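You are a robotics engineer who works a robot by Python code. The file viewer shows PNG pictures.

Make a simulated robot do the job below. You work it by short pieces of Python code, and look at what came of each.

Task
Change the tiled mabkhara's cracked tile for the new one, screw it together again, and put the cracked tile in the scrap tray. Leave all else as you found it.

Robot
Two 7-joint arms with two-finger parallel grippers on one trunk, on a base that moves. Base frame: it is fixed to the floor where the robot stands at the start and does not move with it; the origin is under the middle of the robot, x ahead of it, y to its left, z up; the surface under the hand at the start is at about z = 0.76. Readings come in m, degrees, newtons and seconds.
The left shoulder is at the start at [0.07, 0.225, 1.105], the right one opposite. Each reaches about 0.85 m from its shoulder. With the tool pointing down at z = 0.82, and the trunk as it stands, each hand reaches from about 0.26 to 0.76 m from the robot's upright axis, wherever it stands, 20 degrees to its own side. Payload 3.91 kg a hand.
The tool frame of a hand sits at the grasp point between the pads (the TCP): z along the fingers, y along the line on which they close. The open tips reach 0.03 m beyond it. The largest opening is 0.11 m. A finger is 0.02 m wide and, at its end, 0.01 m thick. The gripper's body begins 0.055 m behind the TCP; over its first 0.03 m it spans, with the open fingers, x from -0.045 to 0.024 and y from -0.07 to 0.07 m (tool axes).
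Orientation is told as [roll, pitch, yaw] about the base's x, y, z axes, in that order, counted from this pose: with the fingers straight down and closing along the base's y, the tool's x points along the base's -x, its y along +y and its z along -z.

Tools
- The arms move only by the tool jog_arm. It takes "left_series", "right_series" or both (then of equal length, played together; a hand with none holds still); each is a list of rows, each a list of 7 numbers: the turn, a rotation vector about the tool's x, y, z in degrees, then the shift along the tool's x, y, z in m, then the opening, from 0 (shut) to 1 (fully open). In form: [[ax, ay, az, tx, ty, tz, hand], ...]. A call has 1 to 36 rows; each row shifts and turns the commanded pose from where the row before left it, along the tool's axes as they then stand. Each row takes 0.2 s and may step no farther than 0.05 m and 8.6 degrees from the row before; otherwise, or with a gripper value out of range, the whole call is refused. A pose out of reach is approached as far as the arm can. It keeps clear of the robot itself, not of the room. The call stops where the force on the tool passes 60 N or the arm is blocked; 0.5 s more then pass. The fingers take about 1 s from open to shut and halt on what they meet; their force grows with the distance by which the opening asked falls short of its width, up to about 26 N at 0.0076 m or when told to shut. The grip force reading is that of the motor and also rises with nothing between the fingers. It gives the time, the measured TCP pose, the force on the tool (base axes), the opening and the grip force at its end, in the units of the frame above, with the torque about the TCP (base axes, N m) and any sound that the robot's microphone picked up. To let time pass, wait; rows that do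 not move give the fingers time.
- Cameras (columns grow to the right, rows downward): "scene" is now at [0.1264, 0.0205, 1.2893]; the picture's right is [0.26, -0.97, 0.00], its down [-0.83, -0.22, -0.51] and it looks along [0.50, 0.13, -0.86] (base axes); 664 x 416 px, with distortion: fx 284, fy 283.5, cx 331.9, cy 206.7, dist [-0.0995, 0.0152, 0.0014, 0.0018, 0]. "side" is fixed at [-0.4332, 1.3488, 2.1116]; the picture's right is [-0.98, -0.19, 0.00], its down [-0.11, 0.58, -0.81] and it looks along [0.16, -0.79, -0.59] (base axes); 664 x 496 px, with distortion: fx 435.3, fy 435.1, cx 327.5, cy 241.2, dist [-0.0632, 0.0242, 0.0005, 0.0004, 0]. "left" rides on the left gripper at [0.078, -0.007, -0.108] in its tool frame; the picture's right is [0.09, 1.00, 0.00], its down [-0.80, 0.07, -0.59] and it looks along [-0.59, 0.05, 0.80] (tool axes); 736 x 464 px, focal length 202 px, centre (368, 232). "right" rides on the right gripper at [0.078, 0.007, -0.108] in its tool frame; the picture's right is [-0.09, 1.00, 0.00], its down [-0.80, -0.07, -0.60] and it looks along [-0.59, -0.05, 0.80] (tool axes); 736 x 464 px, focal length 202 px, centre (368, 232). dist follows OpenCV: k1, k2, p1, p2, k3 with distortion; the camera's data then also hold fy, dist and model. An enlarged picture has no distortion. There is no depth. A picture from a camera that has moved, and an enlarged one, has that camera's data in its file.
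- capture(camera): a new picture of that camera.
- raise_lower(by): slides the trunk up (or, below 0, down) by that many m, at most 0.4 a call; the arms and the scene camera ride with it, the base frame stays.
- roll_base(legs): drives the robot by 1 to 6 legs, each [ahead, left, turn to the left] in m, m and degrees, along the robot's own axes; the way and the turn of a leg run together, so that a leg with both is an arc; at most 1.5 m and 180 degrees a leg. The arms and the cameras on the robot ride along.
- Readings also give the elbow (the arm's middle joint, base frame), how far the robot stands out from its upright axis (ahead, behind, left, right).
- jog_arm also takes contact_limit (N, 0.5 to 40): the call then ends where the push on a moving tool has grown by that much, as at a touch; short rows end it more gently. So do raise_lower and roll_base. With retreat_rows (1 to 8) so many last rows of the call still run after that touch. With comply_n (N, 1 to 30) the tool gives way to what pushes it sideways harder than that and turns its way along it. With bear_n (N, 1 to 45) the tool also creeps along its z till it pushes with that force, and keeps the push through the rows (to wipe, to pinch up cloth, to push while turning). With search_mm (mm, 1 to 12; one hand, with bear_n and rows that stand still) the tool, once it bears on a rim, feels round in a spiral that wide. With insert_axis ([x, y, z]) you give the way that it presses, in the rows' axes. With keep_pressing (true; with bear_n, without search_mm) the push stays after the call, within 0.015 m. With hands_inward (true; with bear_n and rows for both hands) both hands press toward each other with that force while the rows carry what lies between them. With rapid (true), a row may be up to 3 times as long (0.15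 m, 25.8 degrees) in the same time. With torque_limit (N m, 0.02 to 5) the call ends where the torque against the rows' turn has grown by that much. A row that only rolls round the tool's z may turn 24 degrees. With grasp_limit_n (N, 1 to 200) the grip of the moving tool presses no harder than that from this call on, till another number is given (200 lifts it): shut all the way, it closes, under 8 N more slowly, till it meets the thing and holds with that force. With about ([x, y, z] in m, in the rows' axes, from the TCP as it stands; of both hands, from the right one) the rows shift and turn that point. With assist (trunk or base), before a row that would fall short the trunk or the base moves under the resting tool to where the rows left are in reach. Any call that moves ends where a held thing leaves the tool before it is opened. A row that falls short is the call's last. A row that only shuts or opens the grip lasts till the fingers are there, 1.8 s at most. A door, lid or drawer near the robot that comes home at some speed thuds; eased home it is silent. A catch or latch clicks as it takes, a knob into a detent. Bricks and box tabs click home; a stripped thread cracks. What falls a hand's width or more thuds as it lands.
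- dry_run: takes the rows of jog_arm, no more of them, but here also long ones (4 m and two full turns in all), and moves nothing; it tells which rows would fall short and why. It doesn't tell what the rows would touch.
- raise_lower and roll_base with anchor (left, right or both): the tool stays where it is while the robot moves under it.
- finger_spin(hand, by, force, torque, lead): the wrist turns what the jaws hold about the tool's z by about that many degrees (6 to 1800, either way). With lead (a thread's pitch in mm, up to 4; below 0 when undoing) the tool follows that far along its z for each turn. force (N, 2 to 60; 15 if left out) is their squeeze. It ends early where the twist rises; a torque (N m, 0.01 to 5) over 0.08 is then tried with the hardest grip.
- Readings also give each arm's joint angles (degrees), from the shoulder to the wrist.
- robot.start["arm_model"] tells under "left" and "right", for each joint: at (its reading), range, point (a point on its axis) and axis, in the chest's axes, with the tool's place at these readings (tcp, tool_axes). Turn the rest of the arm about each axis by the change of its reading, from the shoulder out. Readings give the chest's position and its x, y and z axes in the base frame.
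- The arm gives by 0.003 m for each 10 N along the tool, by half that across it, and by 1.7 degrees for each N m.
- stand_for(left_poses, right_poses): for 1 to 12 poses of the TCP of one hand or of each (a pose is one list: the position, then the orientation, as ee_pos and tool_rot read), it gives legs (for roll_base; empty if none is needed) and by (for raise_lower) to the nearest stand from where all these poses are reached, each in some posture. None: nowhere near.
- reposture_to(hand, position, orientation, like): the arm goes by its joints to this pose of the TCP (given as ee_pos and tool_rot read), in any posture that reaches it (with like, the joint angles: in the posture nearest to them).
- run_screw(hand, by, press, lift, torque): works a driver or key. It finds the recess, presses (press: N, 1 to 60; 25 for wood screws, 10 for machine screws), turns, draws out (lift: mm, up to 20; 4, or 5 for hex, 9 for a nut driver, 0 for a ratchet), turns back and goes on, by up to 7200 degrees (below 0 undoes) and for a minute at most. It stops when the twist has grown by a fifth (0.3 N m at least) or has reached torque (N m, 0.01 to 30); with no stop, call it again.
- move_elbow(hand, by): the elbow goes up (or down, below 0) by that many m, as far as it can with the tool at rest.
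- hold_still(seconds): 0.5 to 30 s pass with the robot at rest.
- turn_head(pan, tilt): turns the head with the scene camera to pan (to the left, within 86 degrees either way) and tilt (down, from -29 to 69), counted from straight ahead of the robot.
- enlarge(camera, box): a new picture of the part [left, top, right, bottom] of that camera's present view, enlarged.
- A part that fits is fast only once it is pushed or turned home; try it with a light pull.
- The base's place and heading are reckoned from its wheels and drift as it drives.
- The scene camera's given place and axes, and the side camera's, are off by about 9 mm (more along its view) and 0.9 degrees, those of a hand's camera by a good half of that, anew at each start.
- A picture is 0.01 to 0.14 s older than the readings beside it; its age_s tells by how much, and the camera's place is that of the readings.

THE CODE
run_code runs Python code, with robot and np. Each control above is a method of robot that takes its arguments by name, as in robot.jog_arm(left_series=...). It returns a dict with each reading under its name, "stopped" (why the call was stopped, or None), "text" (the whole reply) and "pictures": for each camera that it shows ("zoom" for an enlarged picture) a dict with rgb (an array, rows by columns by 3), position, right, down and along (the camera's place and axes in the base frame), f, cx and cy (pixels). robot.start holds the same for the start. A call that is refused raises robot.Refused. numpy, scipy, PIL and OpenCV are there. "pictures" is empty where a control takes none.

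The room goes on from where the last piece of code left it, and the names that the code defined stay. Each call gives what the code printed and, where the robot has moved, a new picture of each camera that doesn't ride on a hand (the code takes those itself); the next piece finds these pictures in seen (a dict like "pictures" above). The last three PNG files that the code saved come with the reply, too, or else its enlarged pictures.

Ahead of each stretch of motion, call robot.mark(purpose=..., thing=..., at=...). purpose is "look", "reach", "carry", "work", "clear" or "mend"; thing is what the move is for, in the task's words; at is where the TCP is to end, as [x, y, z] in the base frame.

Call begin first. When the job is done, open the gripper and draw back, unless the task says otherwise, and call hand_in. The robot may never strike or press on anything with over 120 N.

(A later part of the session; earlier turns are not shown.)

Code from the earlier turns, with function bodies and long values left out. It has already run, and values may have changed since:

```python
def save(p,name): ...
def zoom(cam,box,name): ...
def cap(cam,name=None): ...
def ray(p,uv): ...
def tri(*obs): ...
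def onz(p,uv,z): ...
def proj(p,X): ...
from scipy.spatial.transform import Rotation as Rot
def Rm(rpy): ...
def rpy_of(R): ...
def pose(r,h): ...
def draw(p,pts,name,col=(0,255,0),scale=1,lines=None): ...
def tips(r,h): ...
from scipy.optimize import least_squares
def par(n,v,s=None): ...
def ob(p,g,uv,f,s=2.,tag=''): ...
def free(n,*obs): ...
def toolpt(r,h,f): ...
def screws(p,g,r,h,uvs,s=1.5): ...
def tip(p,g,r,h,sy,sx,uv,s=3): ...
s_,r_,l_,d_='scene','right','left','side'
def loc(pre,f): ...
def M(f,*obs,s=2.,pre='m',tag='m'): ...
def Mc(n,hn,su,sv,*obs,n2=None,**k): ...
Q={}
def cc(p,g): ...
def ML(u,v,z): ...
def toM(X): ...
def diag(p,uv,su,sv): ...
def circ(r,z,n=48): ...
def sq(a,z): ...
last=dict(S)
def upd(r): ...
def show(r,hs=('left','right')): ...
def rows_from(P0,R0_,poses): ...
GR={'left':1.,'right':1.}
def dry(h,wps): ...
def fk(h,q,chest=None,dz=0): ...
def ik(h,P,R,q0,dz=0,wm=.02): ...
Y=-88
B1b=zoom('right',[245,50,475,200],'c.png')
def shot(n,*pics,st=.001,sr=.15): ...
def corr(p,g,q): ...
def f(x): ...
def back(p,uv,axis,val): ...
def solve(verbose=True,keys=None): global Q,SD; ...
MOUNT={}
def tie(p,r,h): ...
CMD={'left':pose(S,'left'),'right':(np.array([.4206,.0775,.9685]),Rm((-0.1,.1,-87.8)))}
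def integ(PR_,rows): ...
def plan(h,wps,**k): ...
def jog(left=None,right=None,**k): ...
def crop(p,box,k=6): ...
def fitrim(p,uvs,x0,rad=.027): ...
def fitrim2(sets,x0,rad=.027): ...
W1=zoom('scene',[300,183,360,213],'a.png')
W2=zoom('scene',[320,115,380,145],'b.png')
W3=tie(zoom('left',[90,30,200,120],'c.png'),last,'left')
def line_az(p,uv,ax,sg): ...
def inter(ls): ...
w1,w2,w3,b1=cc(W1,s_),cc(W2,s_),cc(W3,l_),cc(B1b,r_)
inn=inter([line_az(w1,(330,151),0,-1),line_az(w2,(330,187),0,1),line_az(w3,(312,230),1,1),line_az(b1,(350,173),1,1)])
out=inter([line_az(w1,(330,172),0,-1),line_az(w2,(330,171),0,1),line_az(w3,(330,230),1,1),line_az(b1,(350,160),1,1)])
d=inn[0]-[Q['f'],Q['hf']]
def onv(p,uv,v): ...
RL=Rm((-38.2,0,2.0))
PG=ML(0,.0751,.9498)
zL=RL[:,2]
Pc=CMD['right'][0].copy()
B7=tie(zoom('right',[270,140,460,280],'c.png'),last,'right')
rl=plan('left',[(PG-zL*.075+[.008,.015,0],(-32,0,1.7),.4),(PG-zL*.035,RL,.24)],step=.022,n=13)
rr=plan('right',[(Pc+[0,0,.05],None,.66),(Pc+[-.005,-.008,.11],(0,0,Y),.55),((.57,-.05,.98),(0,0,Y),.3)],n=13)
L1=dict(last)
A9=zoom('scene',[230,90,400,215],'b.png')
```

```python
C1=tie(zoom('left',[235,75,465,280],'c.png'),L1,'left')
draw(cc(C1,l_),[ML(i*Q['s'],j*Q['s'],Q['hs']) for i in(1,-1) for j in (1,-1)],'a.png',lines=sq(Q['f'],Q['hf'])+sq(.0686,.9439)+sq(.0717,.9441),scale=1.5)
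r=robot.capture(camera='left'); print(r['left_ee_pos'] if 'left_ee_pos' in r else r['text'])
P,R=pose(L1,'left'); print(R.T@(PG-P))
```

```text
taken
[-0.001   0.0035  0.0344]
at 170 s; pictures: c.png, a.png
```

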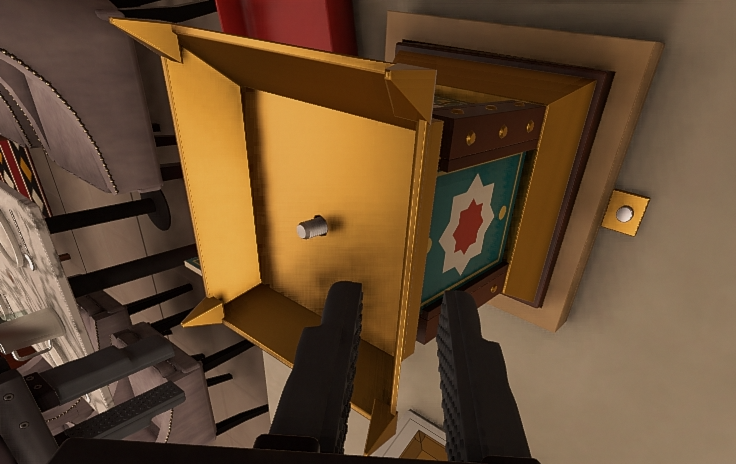

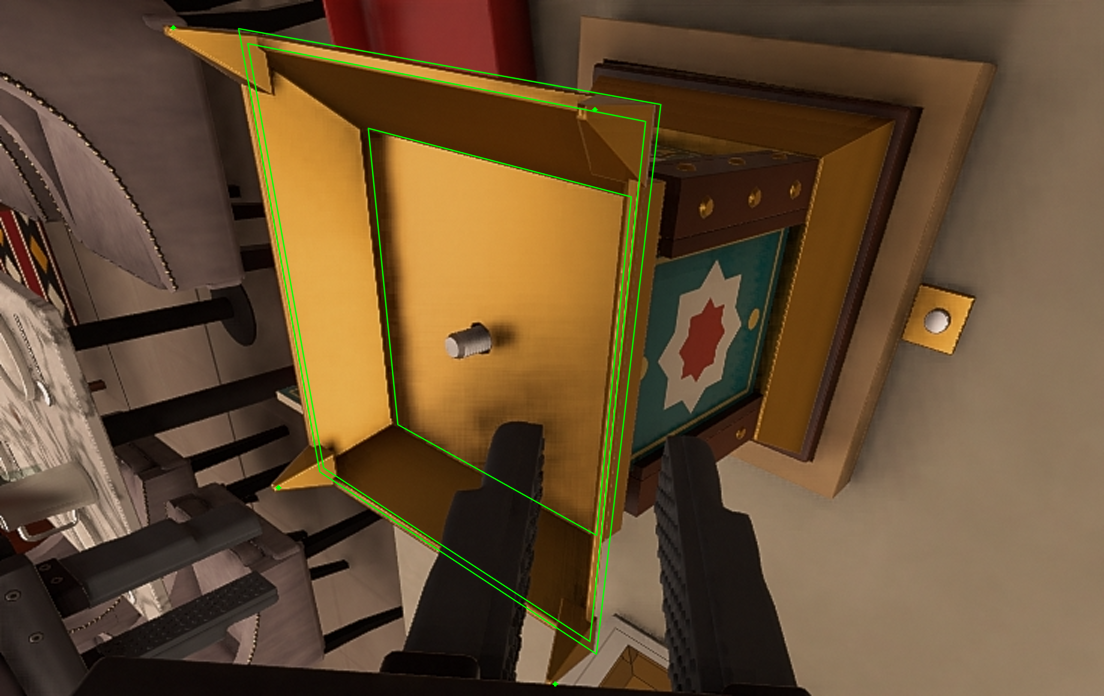

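```python
print(R.T@(C1['orig']['position']-P), R.T@C1['orig']['along'],MOUNT['left'][1][:,2])
def shiftfit(p,pairs,rot=False):
    """how far the camera really is from where p says, given known world points"""
    def f(x):
        q=dict(p); q['position']=p['position']+x[:3]
        if rot:
            D=Rot.from_rotvec(x[3:6]).as_matrix()
            for k in ('right','down','along'): q[k]=D@p[k]
        return np.r_[np.concatenate([proj(q,X)-uv for X,uv in pairs]), x[3:6]/np.radians(.3)*1.5 if rot else []]
    r=least_squares(f,np.zeros(6 if rot else 3),x_scale=1e-3); return r.x,r.fun
f_,hf,s,hs=Q['f'],Q['hf'],Q['s'],Q['hs']
pairs=[(ML(-f_,-f_,hf),(241,85)),(ML(f_,-f_,hf),(261,282)),(ML(-f_,f_,hf),(415,130)),(ML(-s,-s,hs),(111,20)),(ML(s,-s,hs),(182,325)),(ML(-s,s,hs),(388,75)),(ML(0,Q['b'],Q['hb']),(624,214)),(ML(-.085,.085,Q['hp']),(660,42)),(ML(-.085,-.085,Q['hp']),(388,11)),
 (ML(-Q['sa'],Q['sf'],Q['h1']),(471,138)),(ML(-Q['sa'],Q['sf'],Q['h2']),(503,131)),(ML(-Q['sa'],Q['sf'],Q['h3']),(530,126))]
x,e=shiftfit(cc(C1,l_),pairs,True); print(x*1000,e.round(1),'tool',R.T@x[:3]*1000)
A9c=cc(A9,s_)
sc=[P+R@np.array([Q['sx'],y,Q['sz']]) for y in (Q['y2'],Q['y1'],-Q['y1'],-Q['y2'])]
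print([proj(A9c,X) for X in sc],'seen (33,124),(58,108),(130,62),(160,42)')
print(tri((A9c,(415,248)),(cc(C1,l_),(301,231))))
```

```text
[ 0.0779 -0.0069 -0.1076] [-0.5926  0.0522  0.8038] [-0.5929  0.0523  0.8036]
[-0.612   1.9908 -0.9392 -0.4687 -1.0122 -0.0759] [ 0.   0.4  0.7  0.4 -0.5  1.1 -0.2 -1.2  0.3 -0.6 -0.3 -1.5  1.  -0.6
 -3.7 -1.6  0.6 -1.3  0.5  1.6  1.3  2.   1.1  1.6 -0.1 -0.3 -0. ] tool [ 0.5475  2.1593 -0.5073]
[array([ 37.0405, 121.9605]), array([ 62.6717, 105.2169]), array([132.7634,  59.4296]), array([165.1237,  38.2903])] seen (33,124),(58,108),(130,62),(160,42)
(array([0.4187, 0.0755, 0.9336]), [0.0007, 0.0007])
at 170 s; pictures: none, as the robot has not moved
```

```python
r=jog(left=plan('left',[(PG-RL[:,1]*.0005,RL,.16)],n=5))
L2=dict(last)
def crownpairs(uvs):
    pts=[ML(-f_,-f_,hf),ML(f_,-f_,hf),ML(-f_,f_,hf),ML(-s,-s,hs),ML(s,-s,hs),ML(-s,s,hs)]
    return [(X,uv) for X,uv in zip(pts,uvs) if uv]
C2=tie(zoom('left',[200,60,480,290],'c.png'),L2,'left')
draw(cc(C2,l_),[ML(i*Q['s'],j*Q['s'],Q['hs']) for i in(1,-1) for j in (1,-1)],'a.png',lines=sq(Q['f'],Q['hf'])+sq(.0686,.9439)+sq(.0717,.9441),scale=1.5)
A10=zoom('scene',[260,110,360,190],'b.png')
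```

```text
stopped: None t 171.1
left ee_pos=[0.4145, 0.1493, 0.9514] tool_rot=[-38.3, 0.0, 1.8] force=[-0.2, -0.1, -0.1] torque=[0.03, -0.02, 0.01] finger_gap=0.0183 finger_force=0.1 joint angles=[-38.2, 115.2, 41.5, 124.4, -41.4, 34.5, 160.8]
  > left joints allow a turn about the tool's z of: [350.0, -10.0]
  meas-cmd left [-2.5692 -1.1481  1.2908]
at 171 s; pictures: scene, side, c.png, a.png, b.png
```

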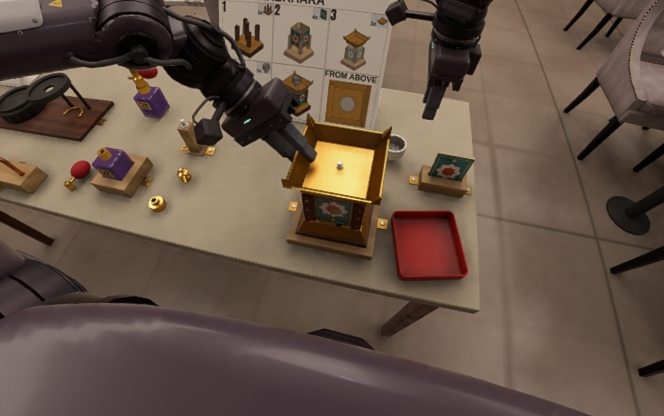

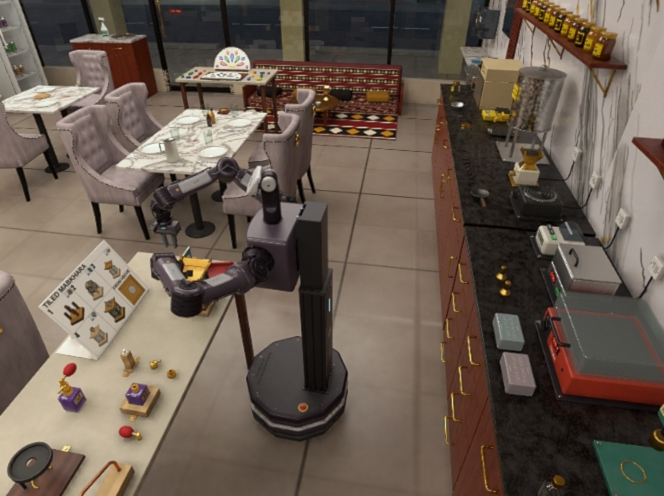

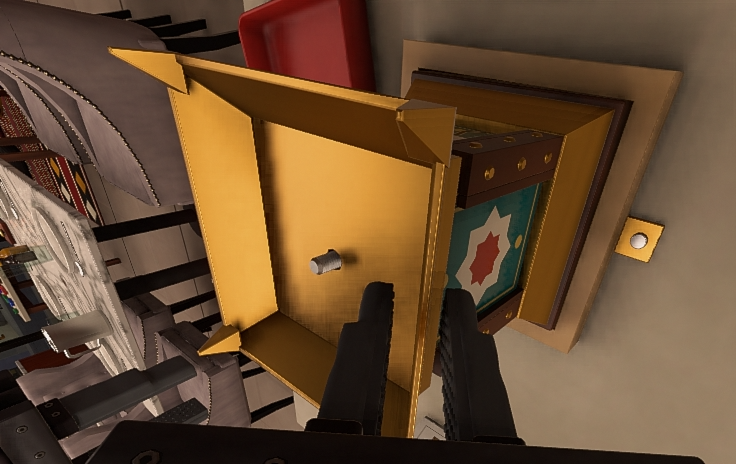

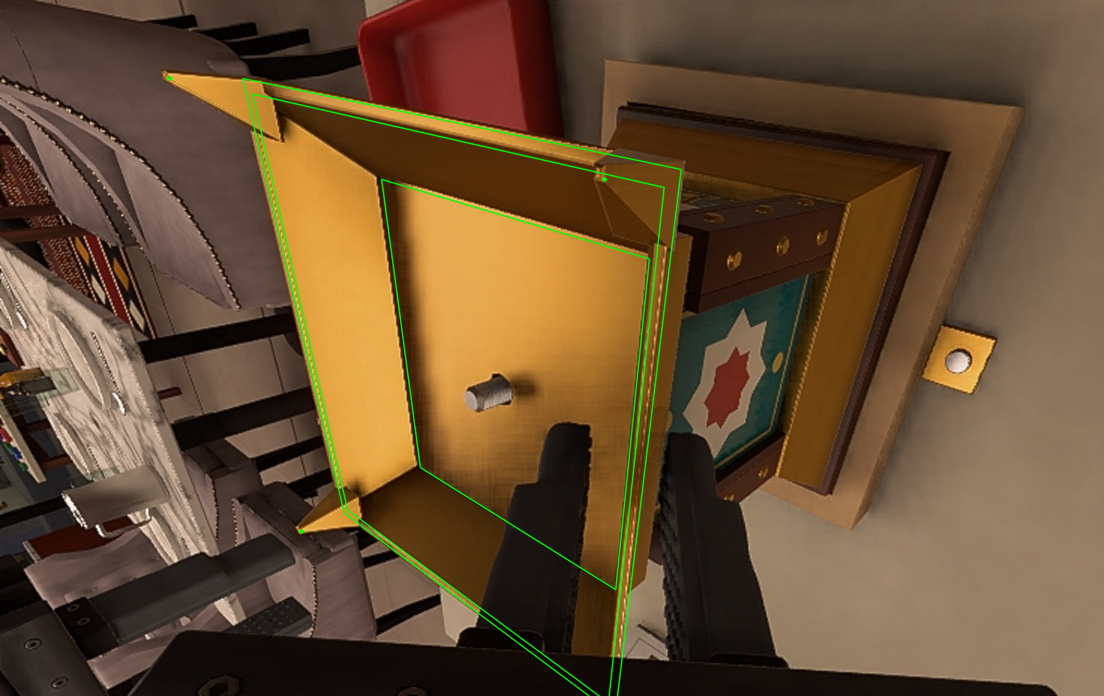

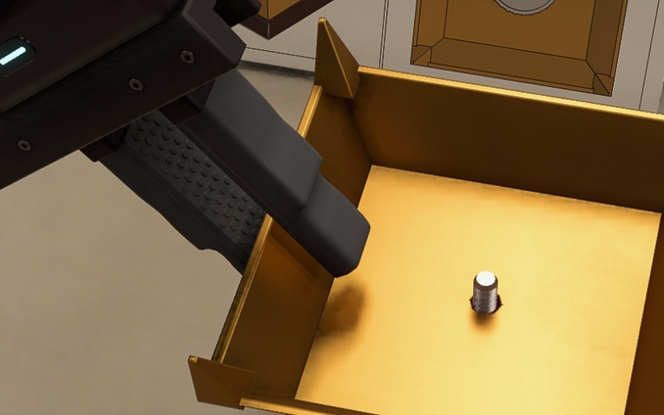

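```python
r=jog(left=[[0,0,0,0,0,0,0]])
L3=dict(last); CMD_L3=(CMD['left'][0].copy(),CMD['left'][1].copy())
C3=tie(zoom('left',[200,60,480,290],'a.png'),L3,'left')
A11=zoom('scene',[275,105,400,205],'b.png')
```

```text
stopped: None t 172.3
left ee_pos=[0.4163, 0.1494, 0.9509] tool_rot=[-38.0, 0.1, 1.8] force=[0.1, 0.3, -0.2] torque=[0.18, 0.01, 0.01] finger_gap=0.0022 finger_force=26.5 joint angles=[-38.1, 115.4, 41.5, 124.4, -41.6, 34.5, 160.8]
  > left joints allow a turn about the tool's z of: [350.0, -10.0]
  meas-cmd left [-0.7692 -1.0481  0.7908]
at 172 s; pictures: scene, side, a.png, b.png
```

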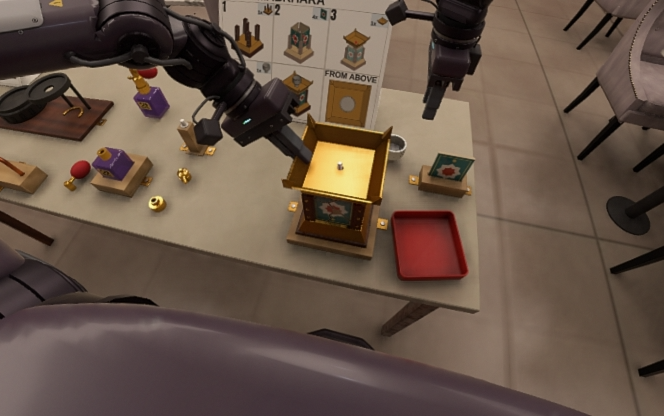

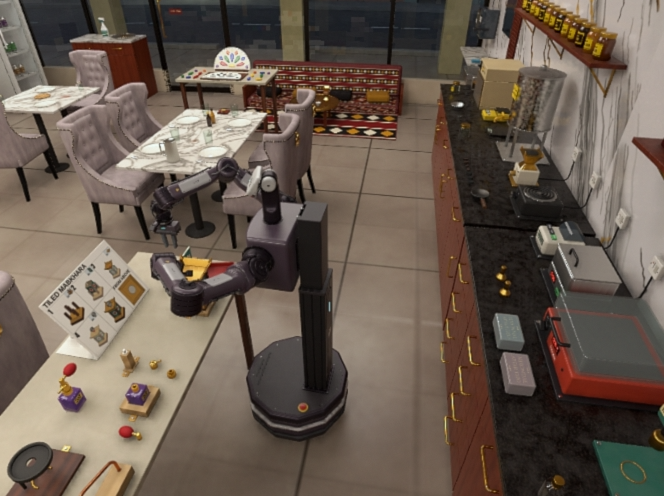

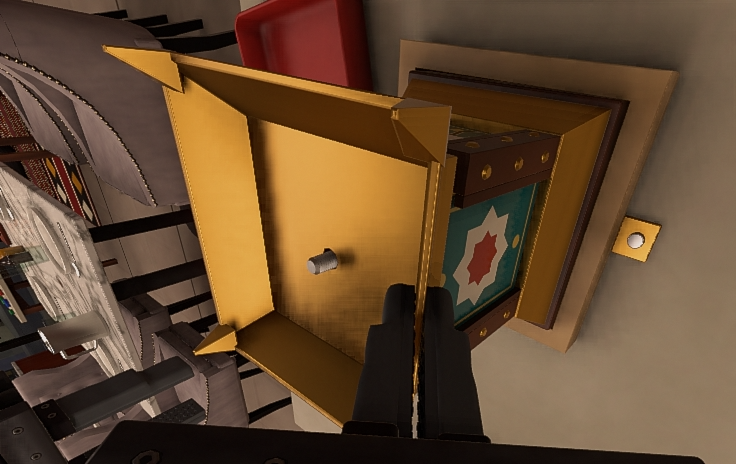

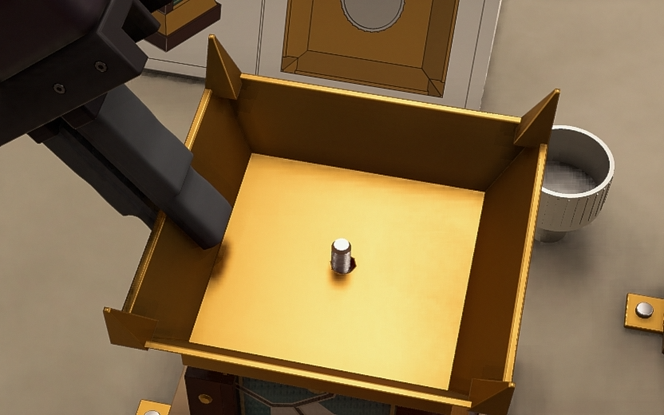

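```python
robot.mark(purpose='carry',thing='crown of the mabkhara',at=[.42,.39,1.0])
P0=CMD['left'][0].copy()
r=jog(left=plan('left',[(P0+[0,.0005,.03],None,0)],n=6,ease=False),contact_limit=12)
L4=dict(last)
C4=tie(zoom('left',[200,60,480,290],'a.png'),L4,'left')
A12=zoom('scene',[275,105,400,225],'b.png')
```

```text
stopped: None t 174.0
left ee_pos=[0.4147, 0.1493, 0.9818] tool_rot=[-38.3, 0.0, 1.8] force=[0.1, 0.0, -2.8] torque=[0.19, 0.01, 0.01] finger_gap=0.0022 finger_force=26.5 joint angles=[-34.3, 115.0, 43.2, 124.1, -44.1, 38.3, 162.8]
  > left joints allow a turn about the tool's z of: [350.0, -10.0]
  meas-cmd left [-2.3692 -1.6481  1.6908]
at 174 s; pictures: scene, side, a.png, b.png
```

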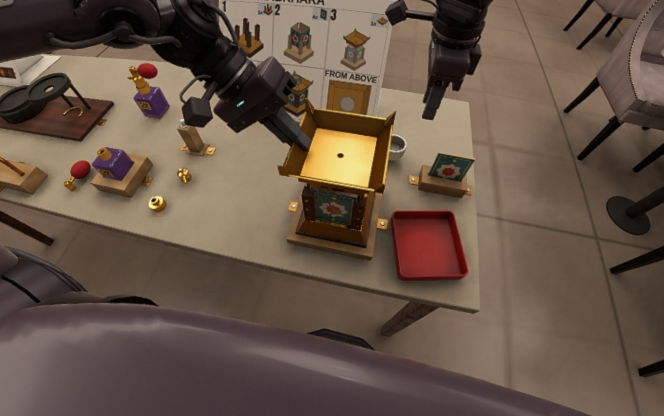

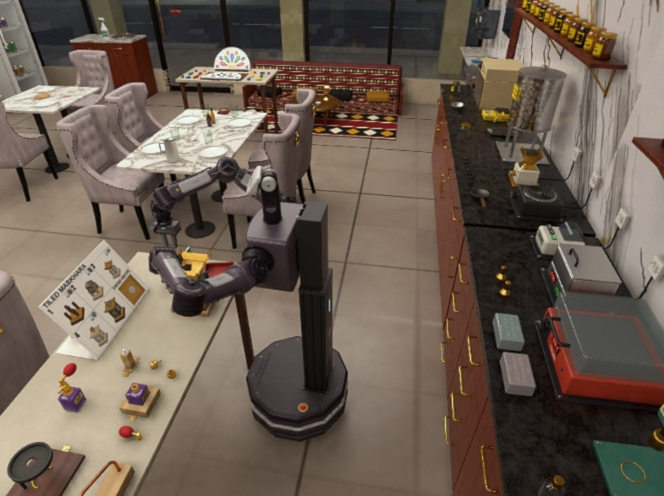

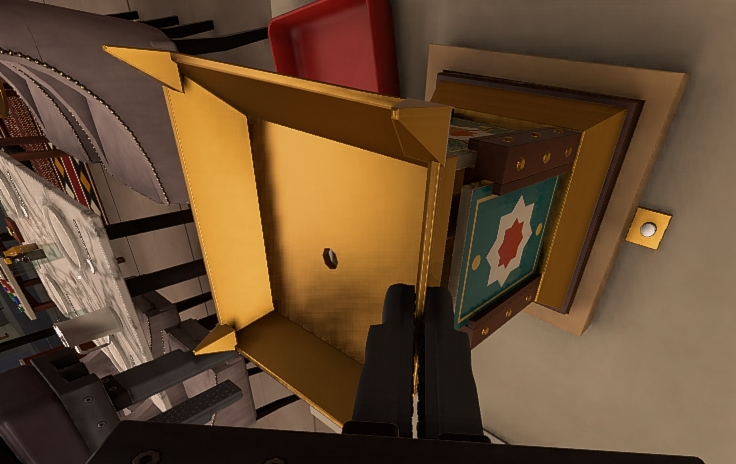

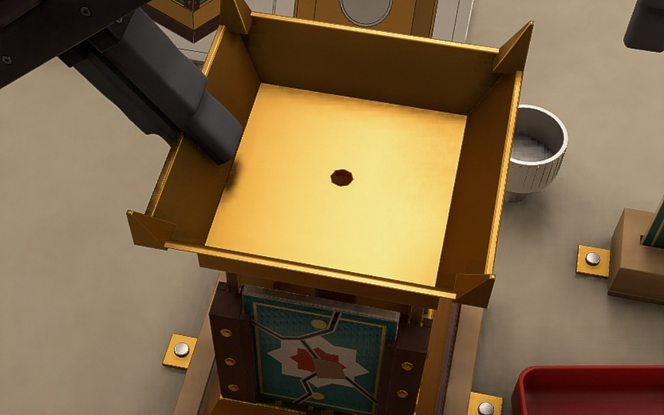

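```python
P0=CMD['left'][0].copy()
r=jog(left=plan('left',[(P0+[0,.004,.018],None,0),(P0+[0,.06,.028],None,0),((.417,.37,1.01),None,0)],step=.022))
L5=dict(last)
A13=zoom('scene',[290,150,385,230],'a.png')
zs6=zoom('side',[155,250,240,330],'b.png')
pr7=tie(cap('right','c.png'),last,'right'); R8=dict(last)
```

```text
stopped: None t 177.3
left ee_pos=[0.4171, 0.3678, 1.0107] tool_rot=[-38.2, 0.0, 1.8] force=[0.3, 0.5, -2.5] torque=[0.19, 0.02, -0.02] finger_gap=0.0022 finger_force=25.8 joint angles=[-3.6, 113.6, 7.2, 99.5, -71.8, 59.9, 115.7]
  > left joints allow a turn about the tool's z of: [340.0, -60.0]
  meas-cmd left [ 0.1 -2.2  0.7]
at 177 s; pictures: scene, side, a.png, b.png, c.png
```

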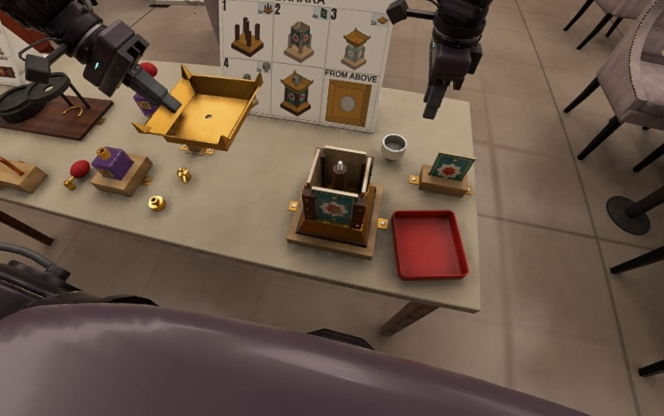

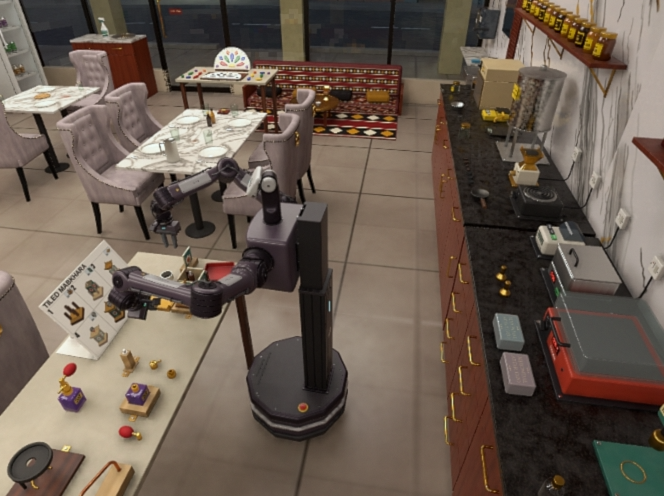

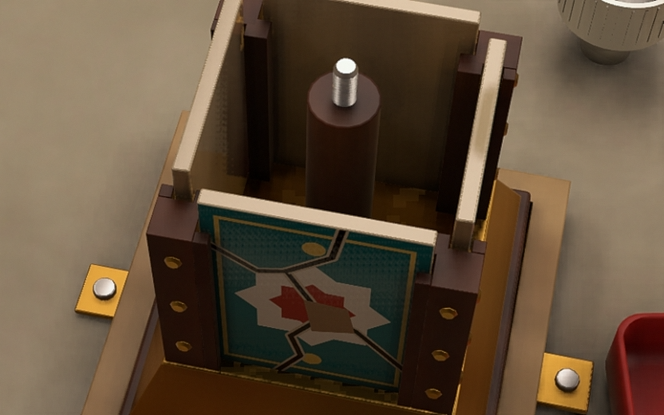

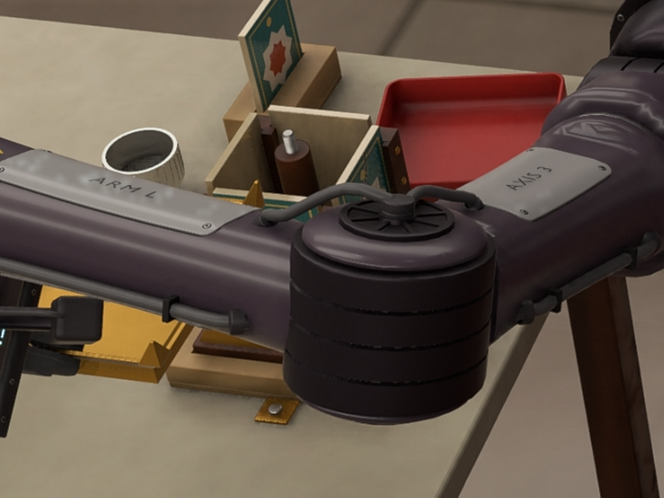

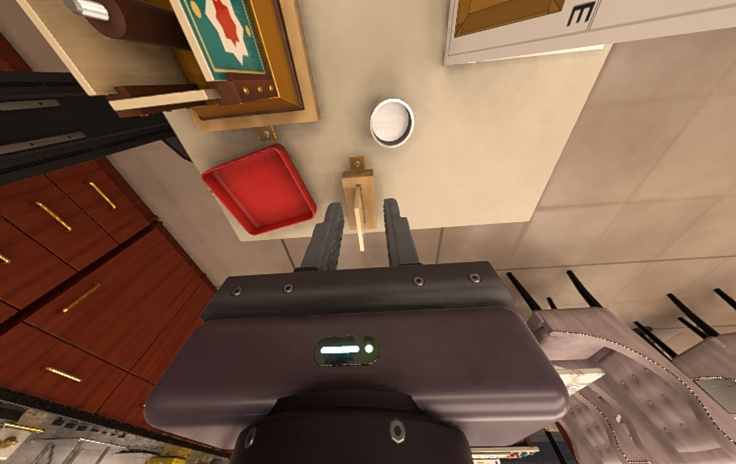

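```python
B8=tie(zoom('right',[50,0,330,150],'a.png'),R8,'right')
B9=tie(zoom('right',[190,85,430,260],'b.png'),R8,'right')
A14=zoom('scene',[375,125,485,290],'c.png')
A13c=cc(A13,s_)
def f(x):
    a,z,tw,tt=x; o=[]
    for (u,v),uv in (((-a-tt,tw),(198,203)),((-a+tt,tw),(201,190)),((-a-tt,-tw),(434,245)),((-a+tt,-tw),(436,231)),((-tw,-a+tt),(457,218)),((-tw,-a-tt),(474,221)),((tw,-a+tt),(489,40)),((tw,-a-tt),(505,42)),((-tw,a+tt),(173,169)),((-tw,a-tt),(189,172)),((a+tt,-tw),(479,11)),((a-tt,-tw),(478,23))):
        o+=list(proj(A13c,ML(u,v,z))-uv)
    return o
r=least_squares(f,[.045,.913,.037,.0026]);print(r.x,r.fun.round(1))
print('post top',diag(A13c,(148,232),-1,1),diag(A13c,(477,294),-1,-1),diag(A13c,(520,38),1,-1))
```

```text
[0.0448 0.9135 0.0367 0.0026] [-1.1 -2.2  0.1 -2.6 -2.5  0.2 -1.6  0.3 -1.4  1.8 -1.7  1.9  3.   0.2
  2.4  0.9 -0.8 -2.2 -0.7 -2.2  1.3  2.3 -0.1  1.8]
post top [-0.0522  0.0522  0.8979] [-0.053  -0.053   0.8998] [ 0.0513 -0.0513  0.9004]
at 177 s; pictures: a.png, b.png, c.png
```

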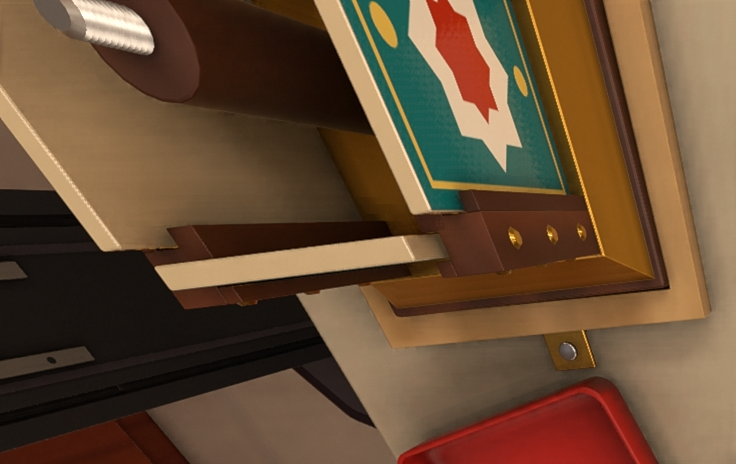

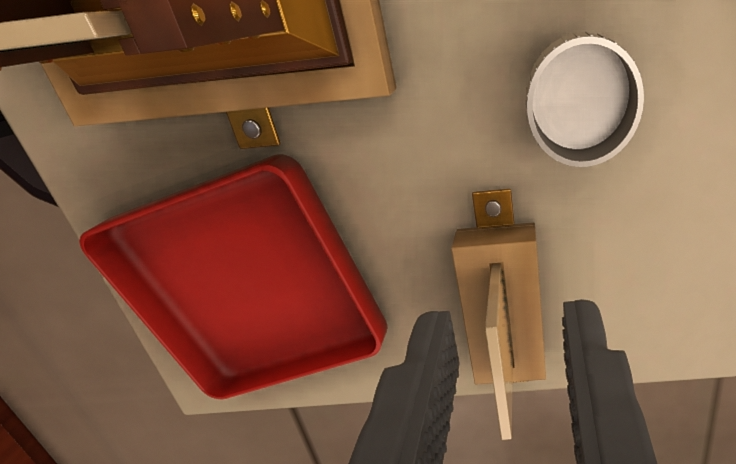

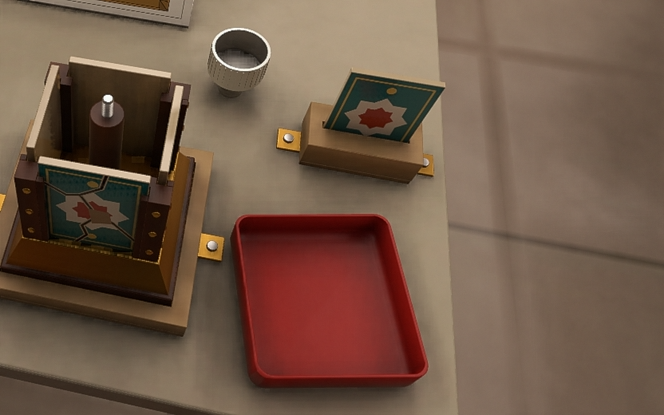

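```python
A14c,B9c=cc(A14,s_),cc(B9,r_)
# rim edges: points on the four straight rim sides
sides={'far':[(A14c,(260,215)),(A14c,(370,215)),(B9c,(310,188)),(B9c,(375,305))],
       'near':[(A14c,(275,377)),(A14c,(400,376)),(B9c,(100,268)),(B9c,(195,383))],
       'left':[(A14c,(236,250)),(A14c,(249,350)),(B9c,(110,222)),(B9c,(245,169))],
       'right':[(A14c,(394,240)),(A14c,(421,345)),(B9c,(250,390)),(B9c,(355,361))]}
def f(x):
    cx,cy,th,a,b,z=x; o=[]; u=np.array([np.cos(th),np.sin(th)]); v=np.array([-u[1],u[0]])
    for k,(ax,val) in dict(far=(u,a),near=(u,-a),left=(v,b),right=(v,-b)).items():
        for p,uv in sides[k]: o.append((onz(p,uv,z)[:2]-[cx,cy])@ax-val)
    return o
r=least_squares(f,[.395,-.11,.22,.07,.065,.785]);print(r.x,np.degrees(r.x[2]),r.fun.round(4)); TRAY=r.x
print('new tile',tri((B9c,(491,329)),(A14c,(352,71))),tri((B9c,(506,438)),(A14c,(445,85))), [loc('t',lambda q:(0,k*Q['tw'],Q['th_']))(Q) for k in (1,-1)])
X,e=fitrim(B9c,[(527,100),(644,97),(586,37),(585,166)],[.605,-.01,.815]);print('cup',X,e)
X,e=fitrim(cc(B7,r_),[(224,325),(489,315),(357,219),(359,421)],[.605,-.01,.815]);print('cup',X,e)
TG=ML(-.0448,0,.9215)
def Rlay(phi,yaw): return Rot.from_euler('z',yaw,degrees=True).as_matrix()@Rot.from_euler('y',-(90-phi),degrees=True).as_matrix()@Rm((0,0,-90))
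th=TRAY[2]; u=np.array([np.cos(th),np.sin(th),0]); Tc=np.array([TRAY[0],TRAY[1],.764])
for phi in (35,45,55):
    Rl=Rlay(phi,np.degrees(th)); Pl=Tc+u*.052-Rl[:,2]*.108
    print(phi,Pl,Rl[:,2]); dry('right',[(TG+[0,0,.06],(0,0,Y)),(TG,(0,0,Y)),(TG+[0,0,.11],(0,0,Y)),((.37,-.1,1.0),Rlay(70,8)),(Pl,Rl),(Pl-Rl[:,2]*.04,Rl),((.45,-.13,.95),Rlay(70,8)),((.556,-.134,.92),(0,0,Y))])
```

```text
[ 0.3943 -0.1124  0.2542  0.0718  0.0657  0.7843] 14.56513909545939 [-0.003  -0.0026  0.0022  0.0034  0.002   0.0029 -0.0018 -0.0031  0.001
  0.0007 -0.0017 -0.      0.0003  0.0005 -0.0002 -0.0006]
new tile (array([ 0.555 , -0.0987,  0.8633]), [0.0008, 0.0008]) (array([ 0.5576, -0.1709,  0.8643]), [0.0001, 0.0001]) [array([ 0.5553, -0.0974,  0.8642]), array([ 0.5578, -0.1709,  0.8642])]
cup [ 0.6047 -0.0111  0.8141] [ 0.0002  0.0002 -0.0002 -0.0002]
cup [ 0.6044 -0.0116  0.815 ] [ 0.0001  0.0001 -0.0001 -0.0001]
35 [ 0.359  -0.1216  0.8259] [ 0.7928  0.206  -0.5736]
right hand would fall short: row 5, 6, 7 (row 5: joint 4, 5 at its end (1 is at the shoulder); short by 0.136 m and 27.0 degrees; another posture of the arm reaches the last pose; with assist the robot looks for a place from which the rows are in reach)
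45 [ 0.3707 -0.1185  0.8404] [ 0.6844  0.1778 -0.7071]
right hand would fall short: row 5, 6, 7 (row 5: joint 4, 5 at its end (1 is at the shoulder); short by 0.108 m and 18.0 degrees; another posture of the arm reaches the last pose; with assist the robot looks for a place from which the rows are in reach)
55 [ 0.3847 -0.1149  0.8525] [ 0.5551  0.1442 -0.8192]
right hand would fall short: row 6 (row 6: joint 4, 5 at its end (1 is at the shoulder); short by 0.029 m and 0.0 degrees; another posture of the arm reaches the last pose; with assist the robot looks for a place from which the rows are in reach)
at 177 s; pictures: scene, side
```

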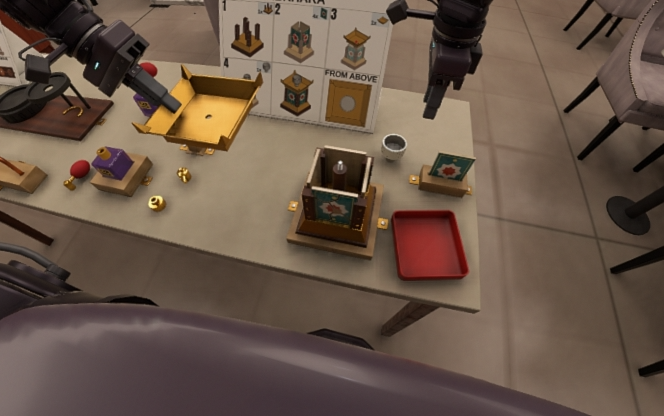

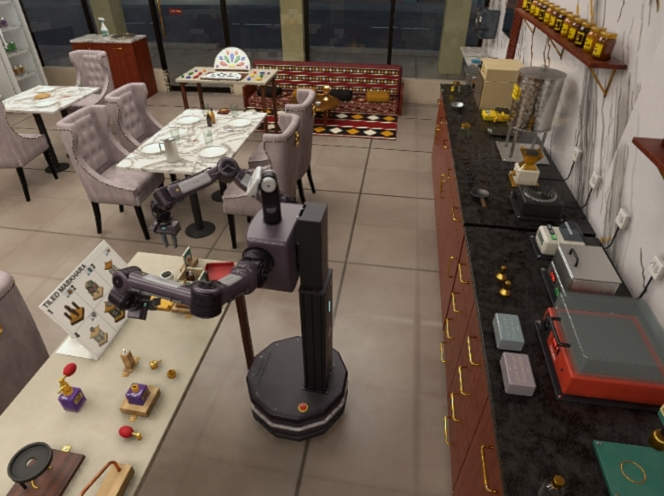

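```python
def Rlay(phi,psi,flip=False): return Rot.from_euler('z',psi,degrees=True).as_matrix()@Rot.from_euler('y',-(90-phi),degrees=True).as_matrix()@Rm((0,0,90 if flip else -90))
for phi,psi,flip in ((35,104.5,False),(35,104.5,True),(42,104.5,False),(42,104.5,True),(35,85,False),(42,80,False),(40,120,True)):
    Rl=Rlay(phi,psi,flip); u=np.array([np.cos(np.radians(psi)),np.sin(np.radians(psi)),0]); Pl=Tc+u*.05-Rl[:,2]*.108
    Rmid=Rot.from_rotvec(Rot.from_matrix(Rl@Rm((0,0,Y)).T).as_rotvec()*.55).as_matrix()@Rm((0,0,Y))
    print(phi,psi,flip,Pl); dry('right',[(TG+[0,0,.06],(0,0,Y)),(TG,(0,0,Y)),(TG+[0,0,.11],(0,0,Y)),((.38,-.11,1.0),Rmid),(Pl+[0,0,.05],Rl),(Pl,Rl),(Pl-Rl[:,2]*.04,Rl),((.47,-.17,.95),Rmid),((.556,-.134,.92),(0,0,Y))])
    q=np.array(last['right_joint angles'])
    for P_,R_ in ((TG+[0,0,.11],Rm((0,0,Y))),(np.array([.38,-.11,1.0]),Rmid),(Pl,Rl)): q,e=ik('right',P_,R_,q)
    print('   ',q.round(),round(e,2),fk('right',q)[2][3])
```

```text
35 104.5 False [ 0.4039 -0.1497  0.8259]
right hand would fall short: row 5, 6, 7, 8 (row 5: joint 3, 7 at its end (1 is at the shoulder); short by 0.094 m and 36.0 degrees; another posture of the arm reaches the last pose; with assist the robot looks for a place from which the rows are in reach)
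    [  91.   41. -147.   74.   53.   77. -172.] 9.54 [ 0.3013 -0.4155  1.0906]
35 104.5 True [ 0.4039 -0.1497  0.8259]
every row is in reach
    [ 79.  67. -97. 106. -49.  41. -58.] 0.0 [ 0.2021 -0.4933  1.0768]
42 104.5 False [ 0.4019 -0.1417  0.8363]
right hand would fall short: row 5, 6, 7, 8 (row 5: joint 3, 7 at its end (1 is at the shoulder); short by 0.081 m and 33.0 degrees; another posture of the arm reaches the last pose; with assist the robot looks for a place from which the rows are in reach)
    [ 131.   37. -147.  119.  -16.   31. -172.] 13.13 [ 0.2667 -0.3974  1.2519]
42 104.5 True [ 0.4019 -0.1417  0.8363]
every row is in reach
    [ 84.  66. -97. 110. -53.  34. -54.] 0.0 [ 0.2079 -0.4912  1.0875]
35 85 False [ 0.391  -0.1507  0.8259]
right hand would fall short: row 5, 6, 7, 8 (row 5: joint 3, 7 at its end (1 is at the shoulder); short by 0.075 m and 25.0 degrees; another posture of the arm reaches the last pose; with assist the robot looks for a place from which the rows are in reach)
    [ 129.   52. -147.  127.  -20.   15. -172.] 11.26 [ 0.2292 -0.4559  1.2121]
42 80 False [ 0.3891 -0.1422  0.8363]
right hand would fall short: row 5, 6, 7, 8 (row 5: joint 3, 7 at its end (1 is at the shoulder); short by 0.054 m and 18.0 degrees; another posture of the arm reaches the last pose; with assist the robot looks for a place from which the rows are in reach)
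    [ 132.   52. -147.  131.  -24.    8. -172.] 8.39 [ 0.2235 -0.4547  1.2224]
40 120 True [ 0.4107 -0.1408  0.8334]
every row is in reach
    [  92.   54. -107.   99.  -59.   47.  -70.] 0.0 [ 0.259  -0.4582  1.1054]
at 177 s; pictures: scene, side
```

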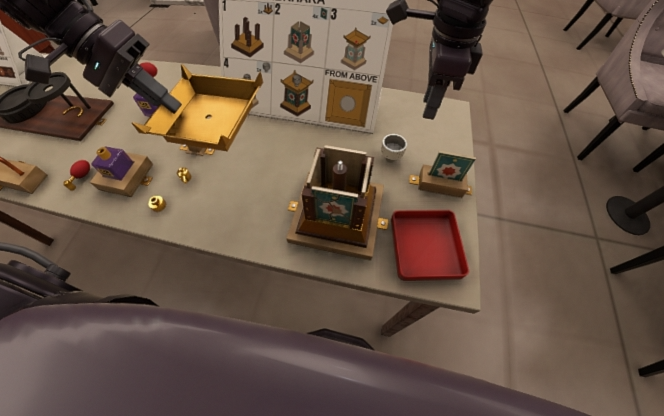

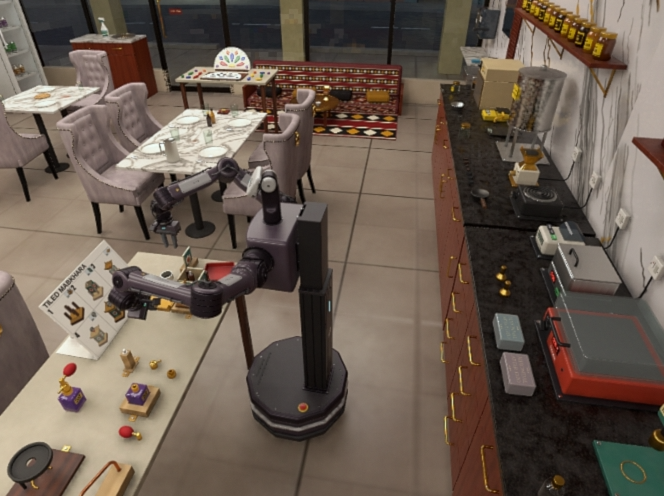

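```python
robot.mark(purpose='reach',thing='cracked tile',at=list(TG))
r=jog(right=plan('right',[((.47,.0,.995),None,.25),(TG+[.008,-.006,.065],None,.2),(TG+[0,0,.03],(0,0,Y),.2)],step=.025),grasp_limit_n=200)
R9=dict(last)
B10=tie(zoom('right',[270,110,460,270],'a.png'),R9,'right')
A15=zoom('scene',[290,150,385,230],'b.png')
def tileL(a=-.0448,z0=.8135,z1=.9135):
    P=[ML(a+i*.0026,j*.0367,z1) for i,j in ((1,1),(1,-1),(-1,-1),(-1,1),(1,1))]; return list(zip(P[:-1],P[1:]))
draw(cc(B10,r_),[ML(0,0,.9336)],'c.png',lines=tileL(),scale=1.5)
```

```text
stopped: None t 180.3
right ee_pos=[0.3715, 0.0727, 0.9504] tool_rot=[0.3, 0.0, -88.0] force=[-0.1, 0.2, -0.1] torque=[0.01, 0.01, 0.0] finger_gap=0.0227 finger_force=0.1 joint angles=[129.4, 1.2, -106.6, 103.2, -65.0, 34.3, -78.1]
  > right joints allow a turn about the tool's z of: [250.0, -120.0]
  meas-cmd right [-3.3729 -1.54   -1.1   ]
at 180 s; pictures: scene, side, a.png, b.png, c.png
```

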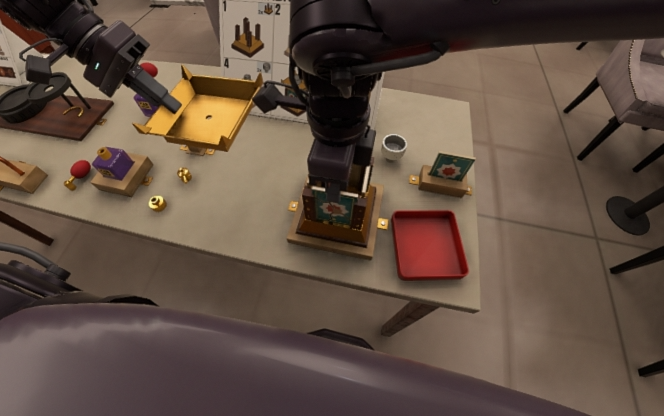

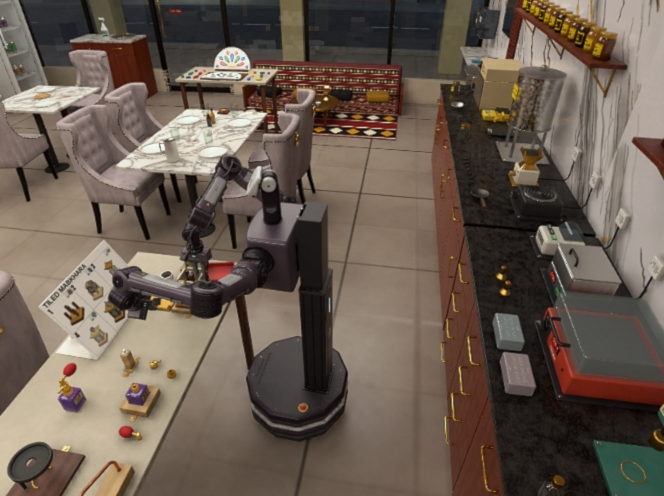

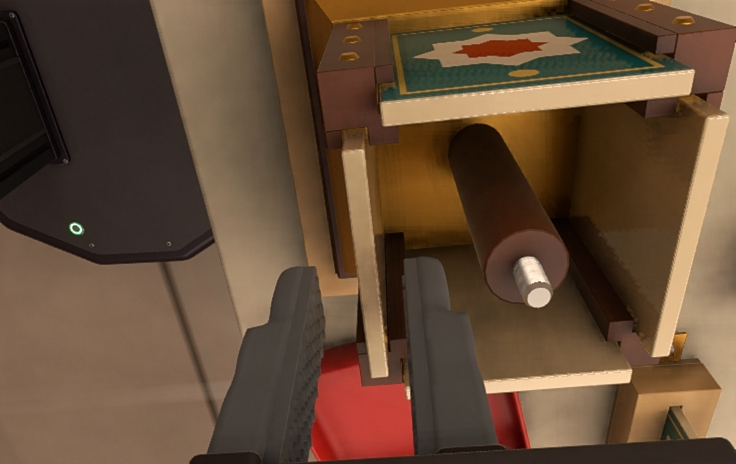

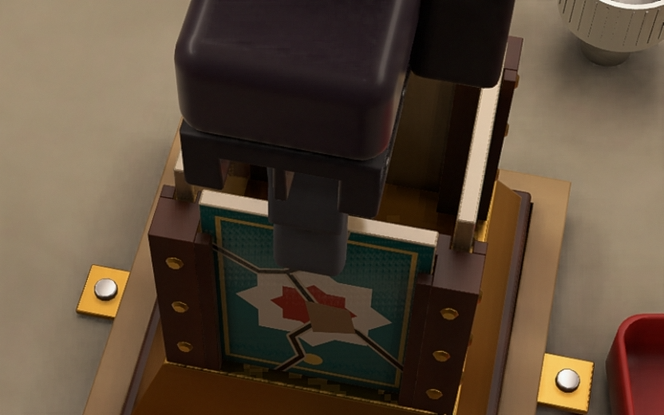

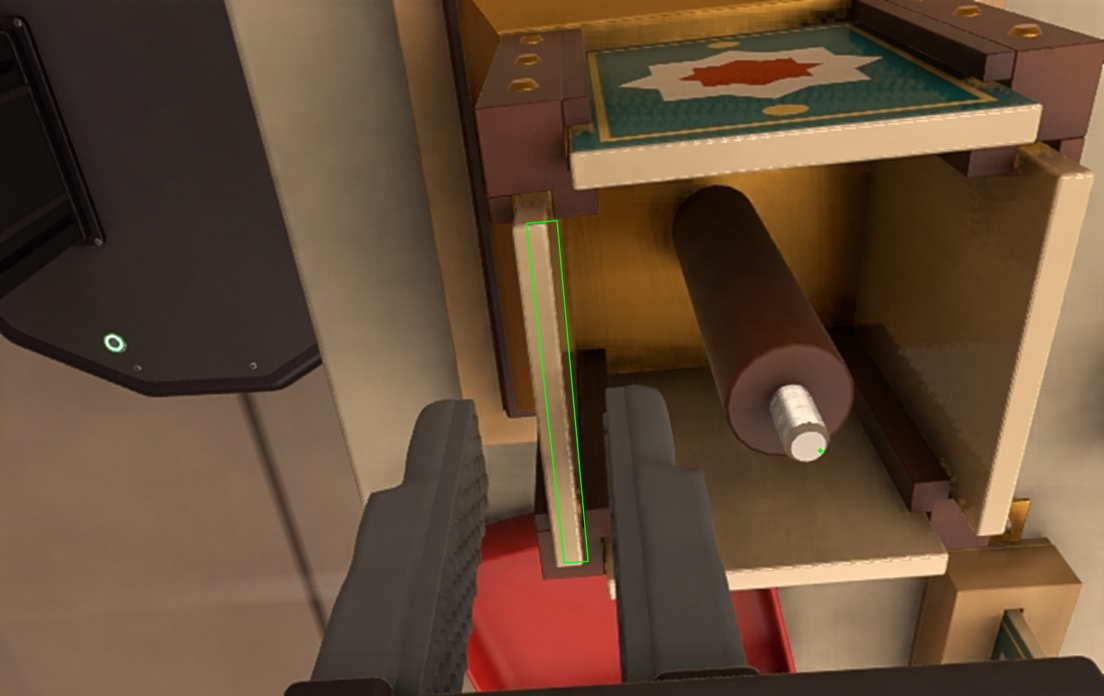

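```python
r=jog(right=plan('right',[(TG+[.0003,0,0],(0,0,Y),.14)],n=5)+[[0,0,0,0,0,0,0]])
R10=dict(last); CMD_R10=(CMD['right'][0].copy(),CMD['right'][1].copy())
B11=tie(zoom('right',[270,110,460,290],'a.png'),R10,'right')
A16=zoom('scene',[290,150,385,230],'b.png')
draw(cc(B11,r_),[ML(0,0,.9336)],'c.png',lines=tileL(),scale=1.5)
```

```text
stopped: None t 182.3
right ee_pos=[0.3736, 0.0722, 0.9207] tool_rot=[0.5, -0.1, -88.0] force=[1.6, 0.2, 0.4] torque=[-0.02, -0.04, 0.07] finger_gap=0.0058 finger_force=25.6 joint angles=[126.3, 0.1, -108.5, 103.7, -63.3, 30.2, -77.0]
  > right joints allow a turn about the tool's z of: [250.0, -110.0]
  meas-cmd right [-1.5729 -2.04   -0.8   ]
at 182 s; pictures: scene, side, a.png, b.png, c.png
```

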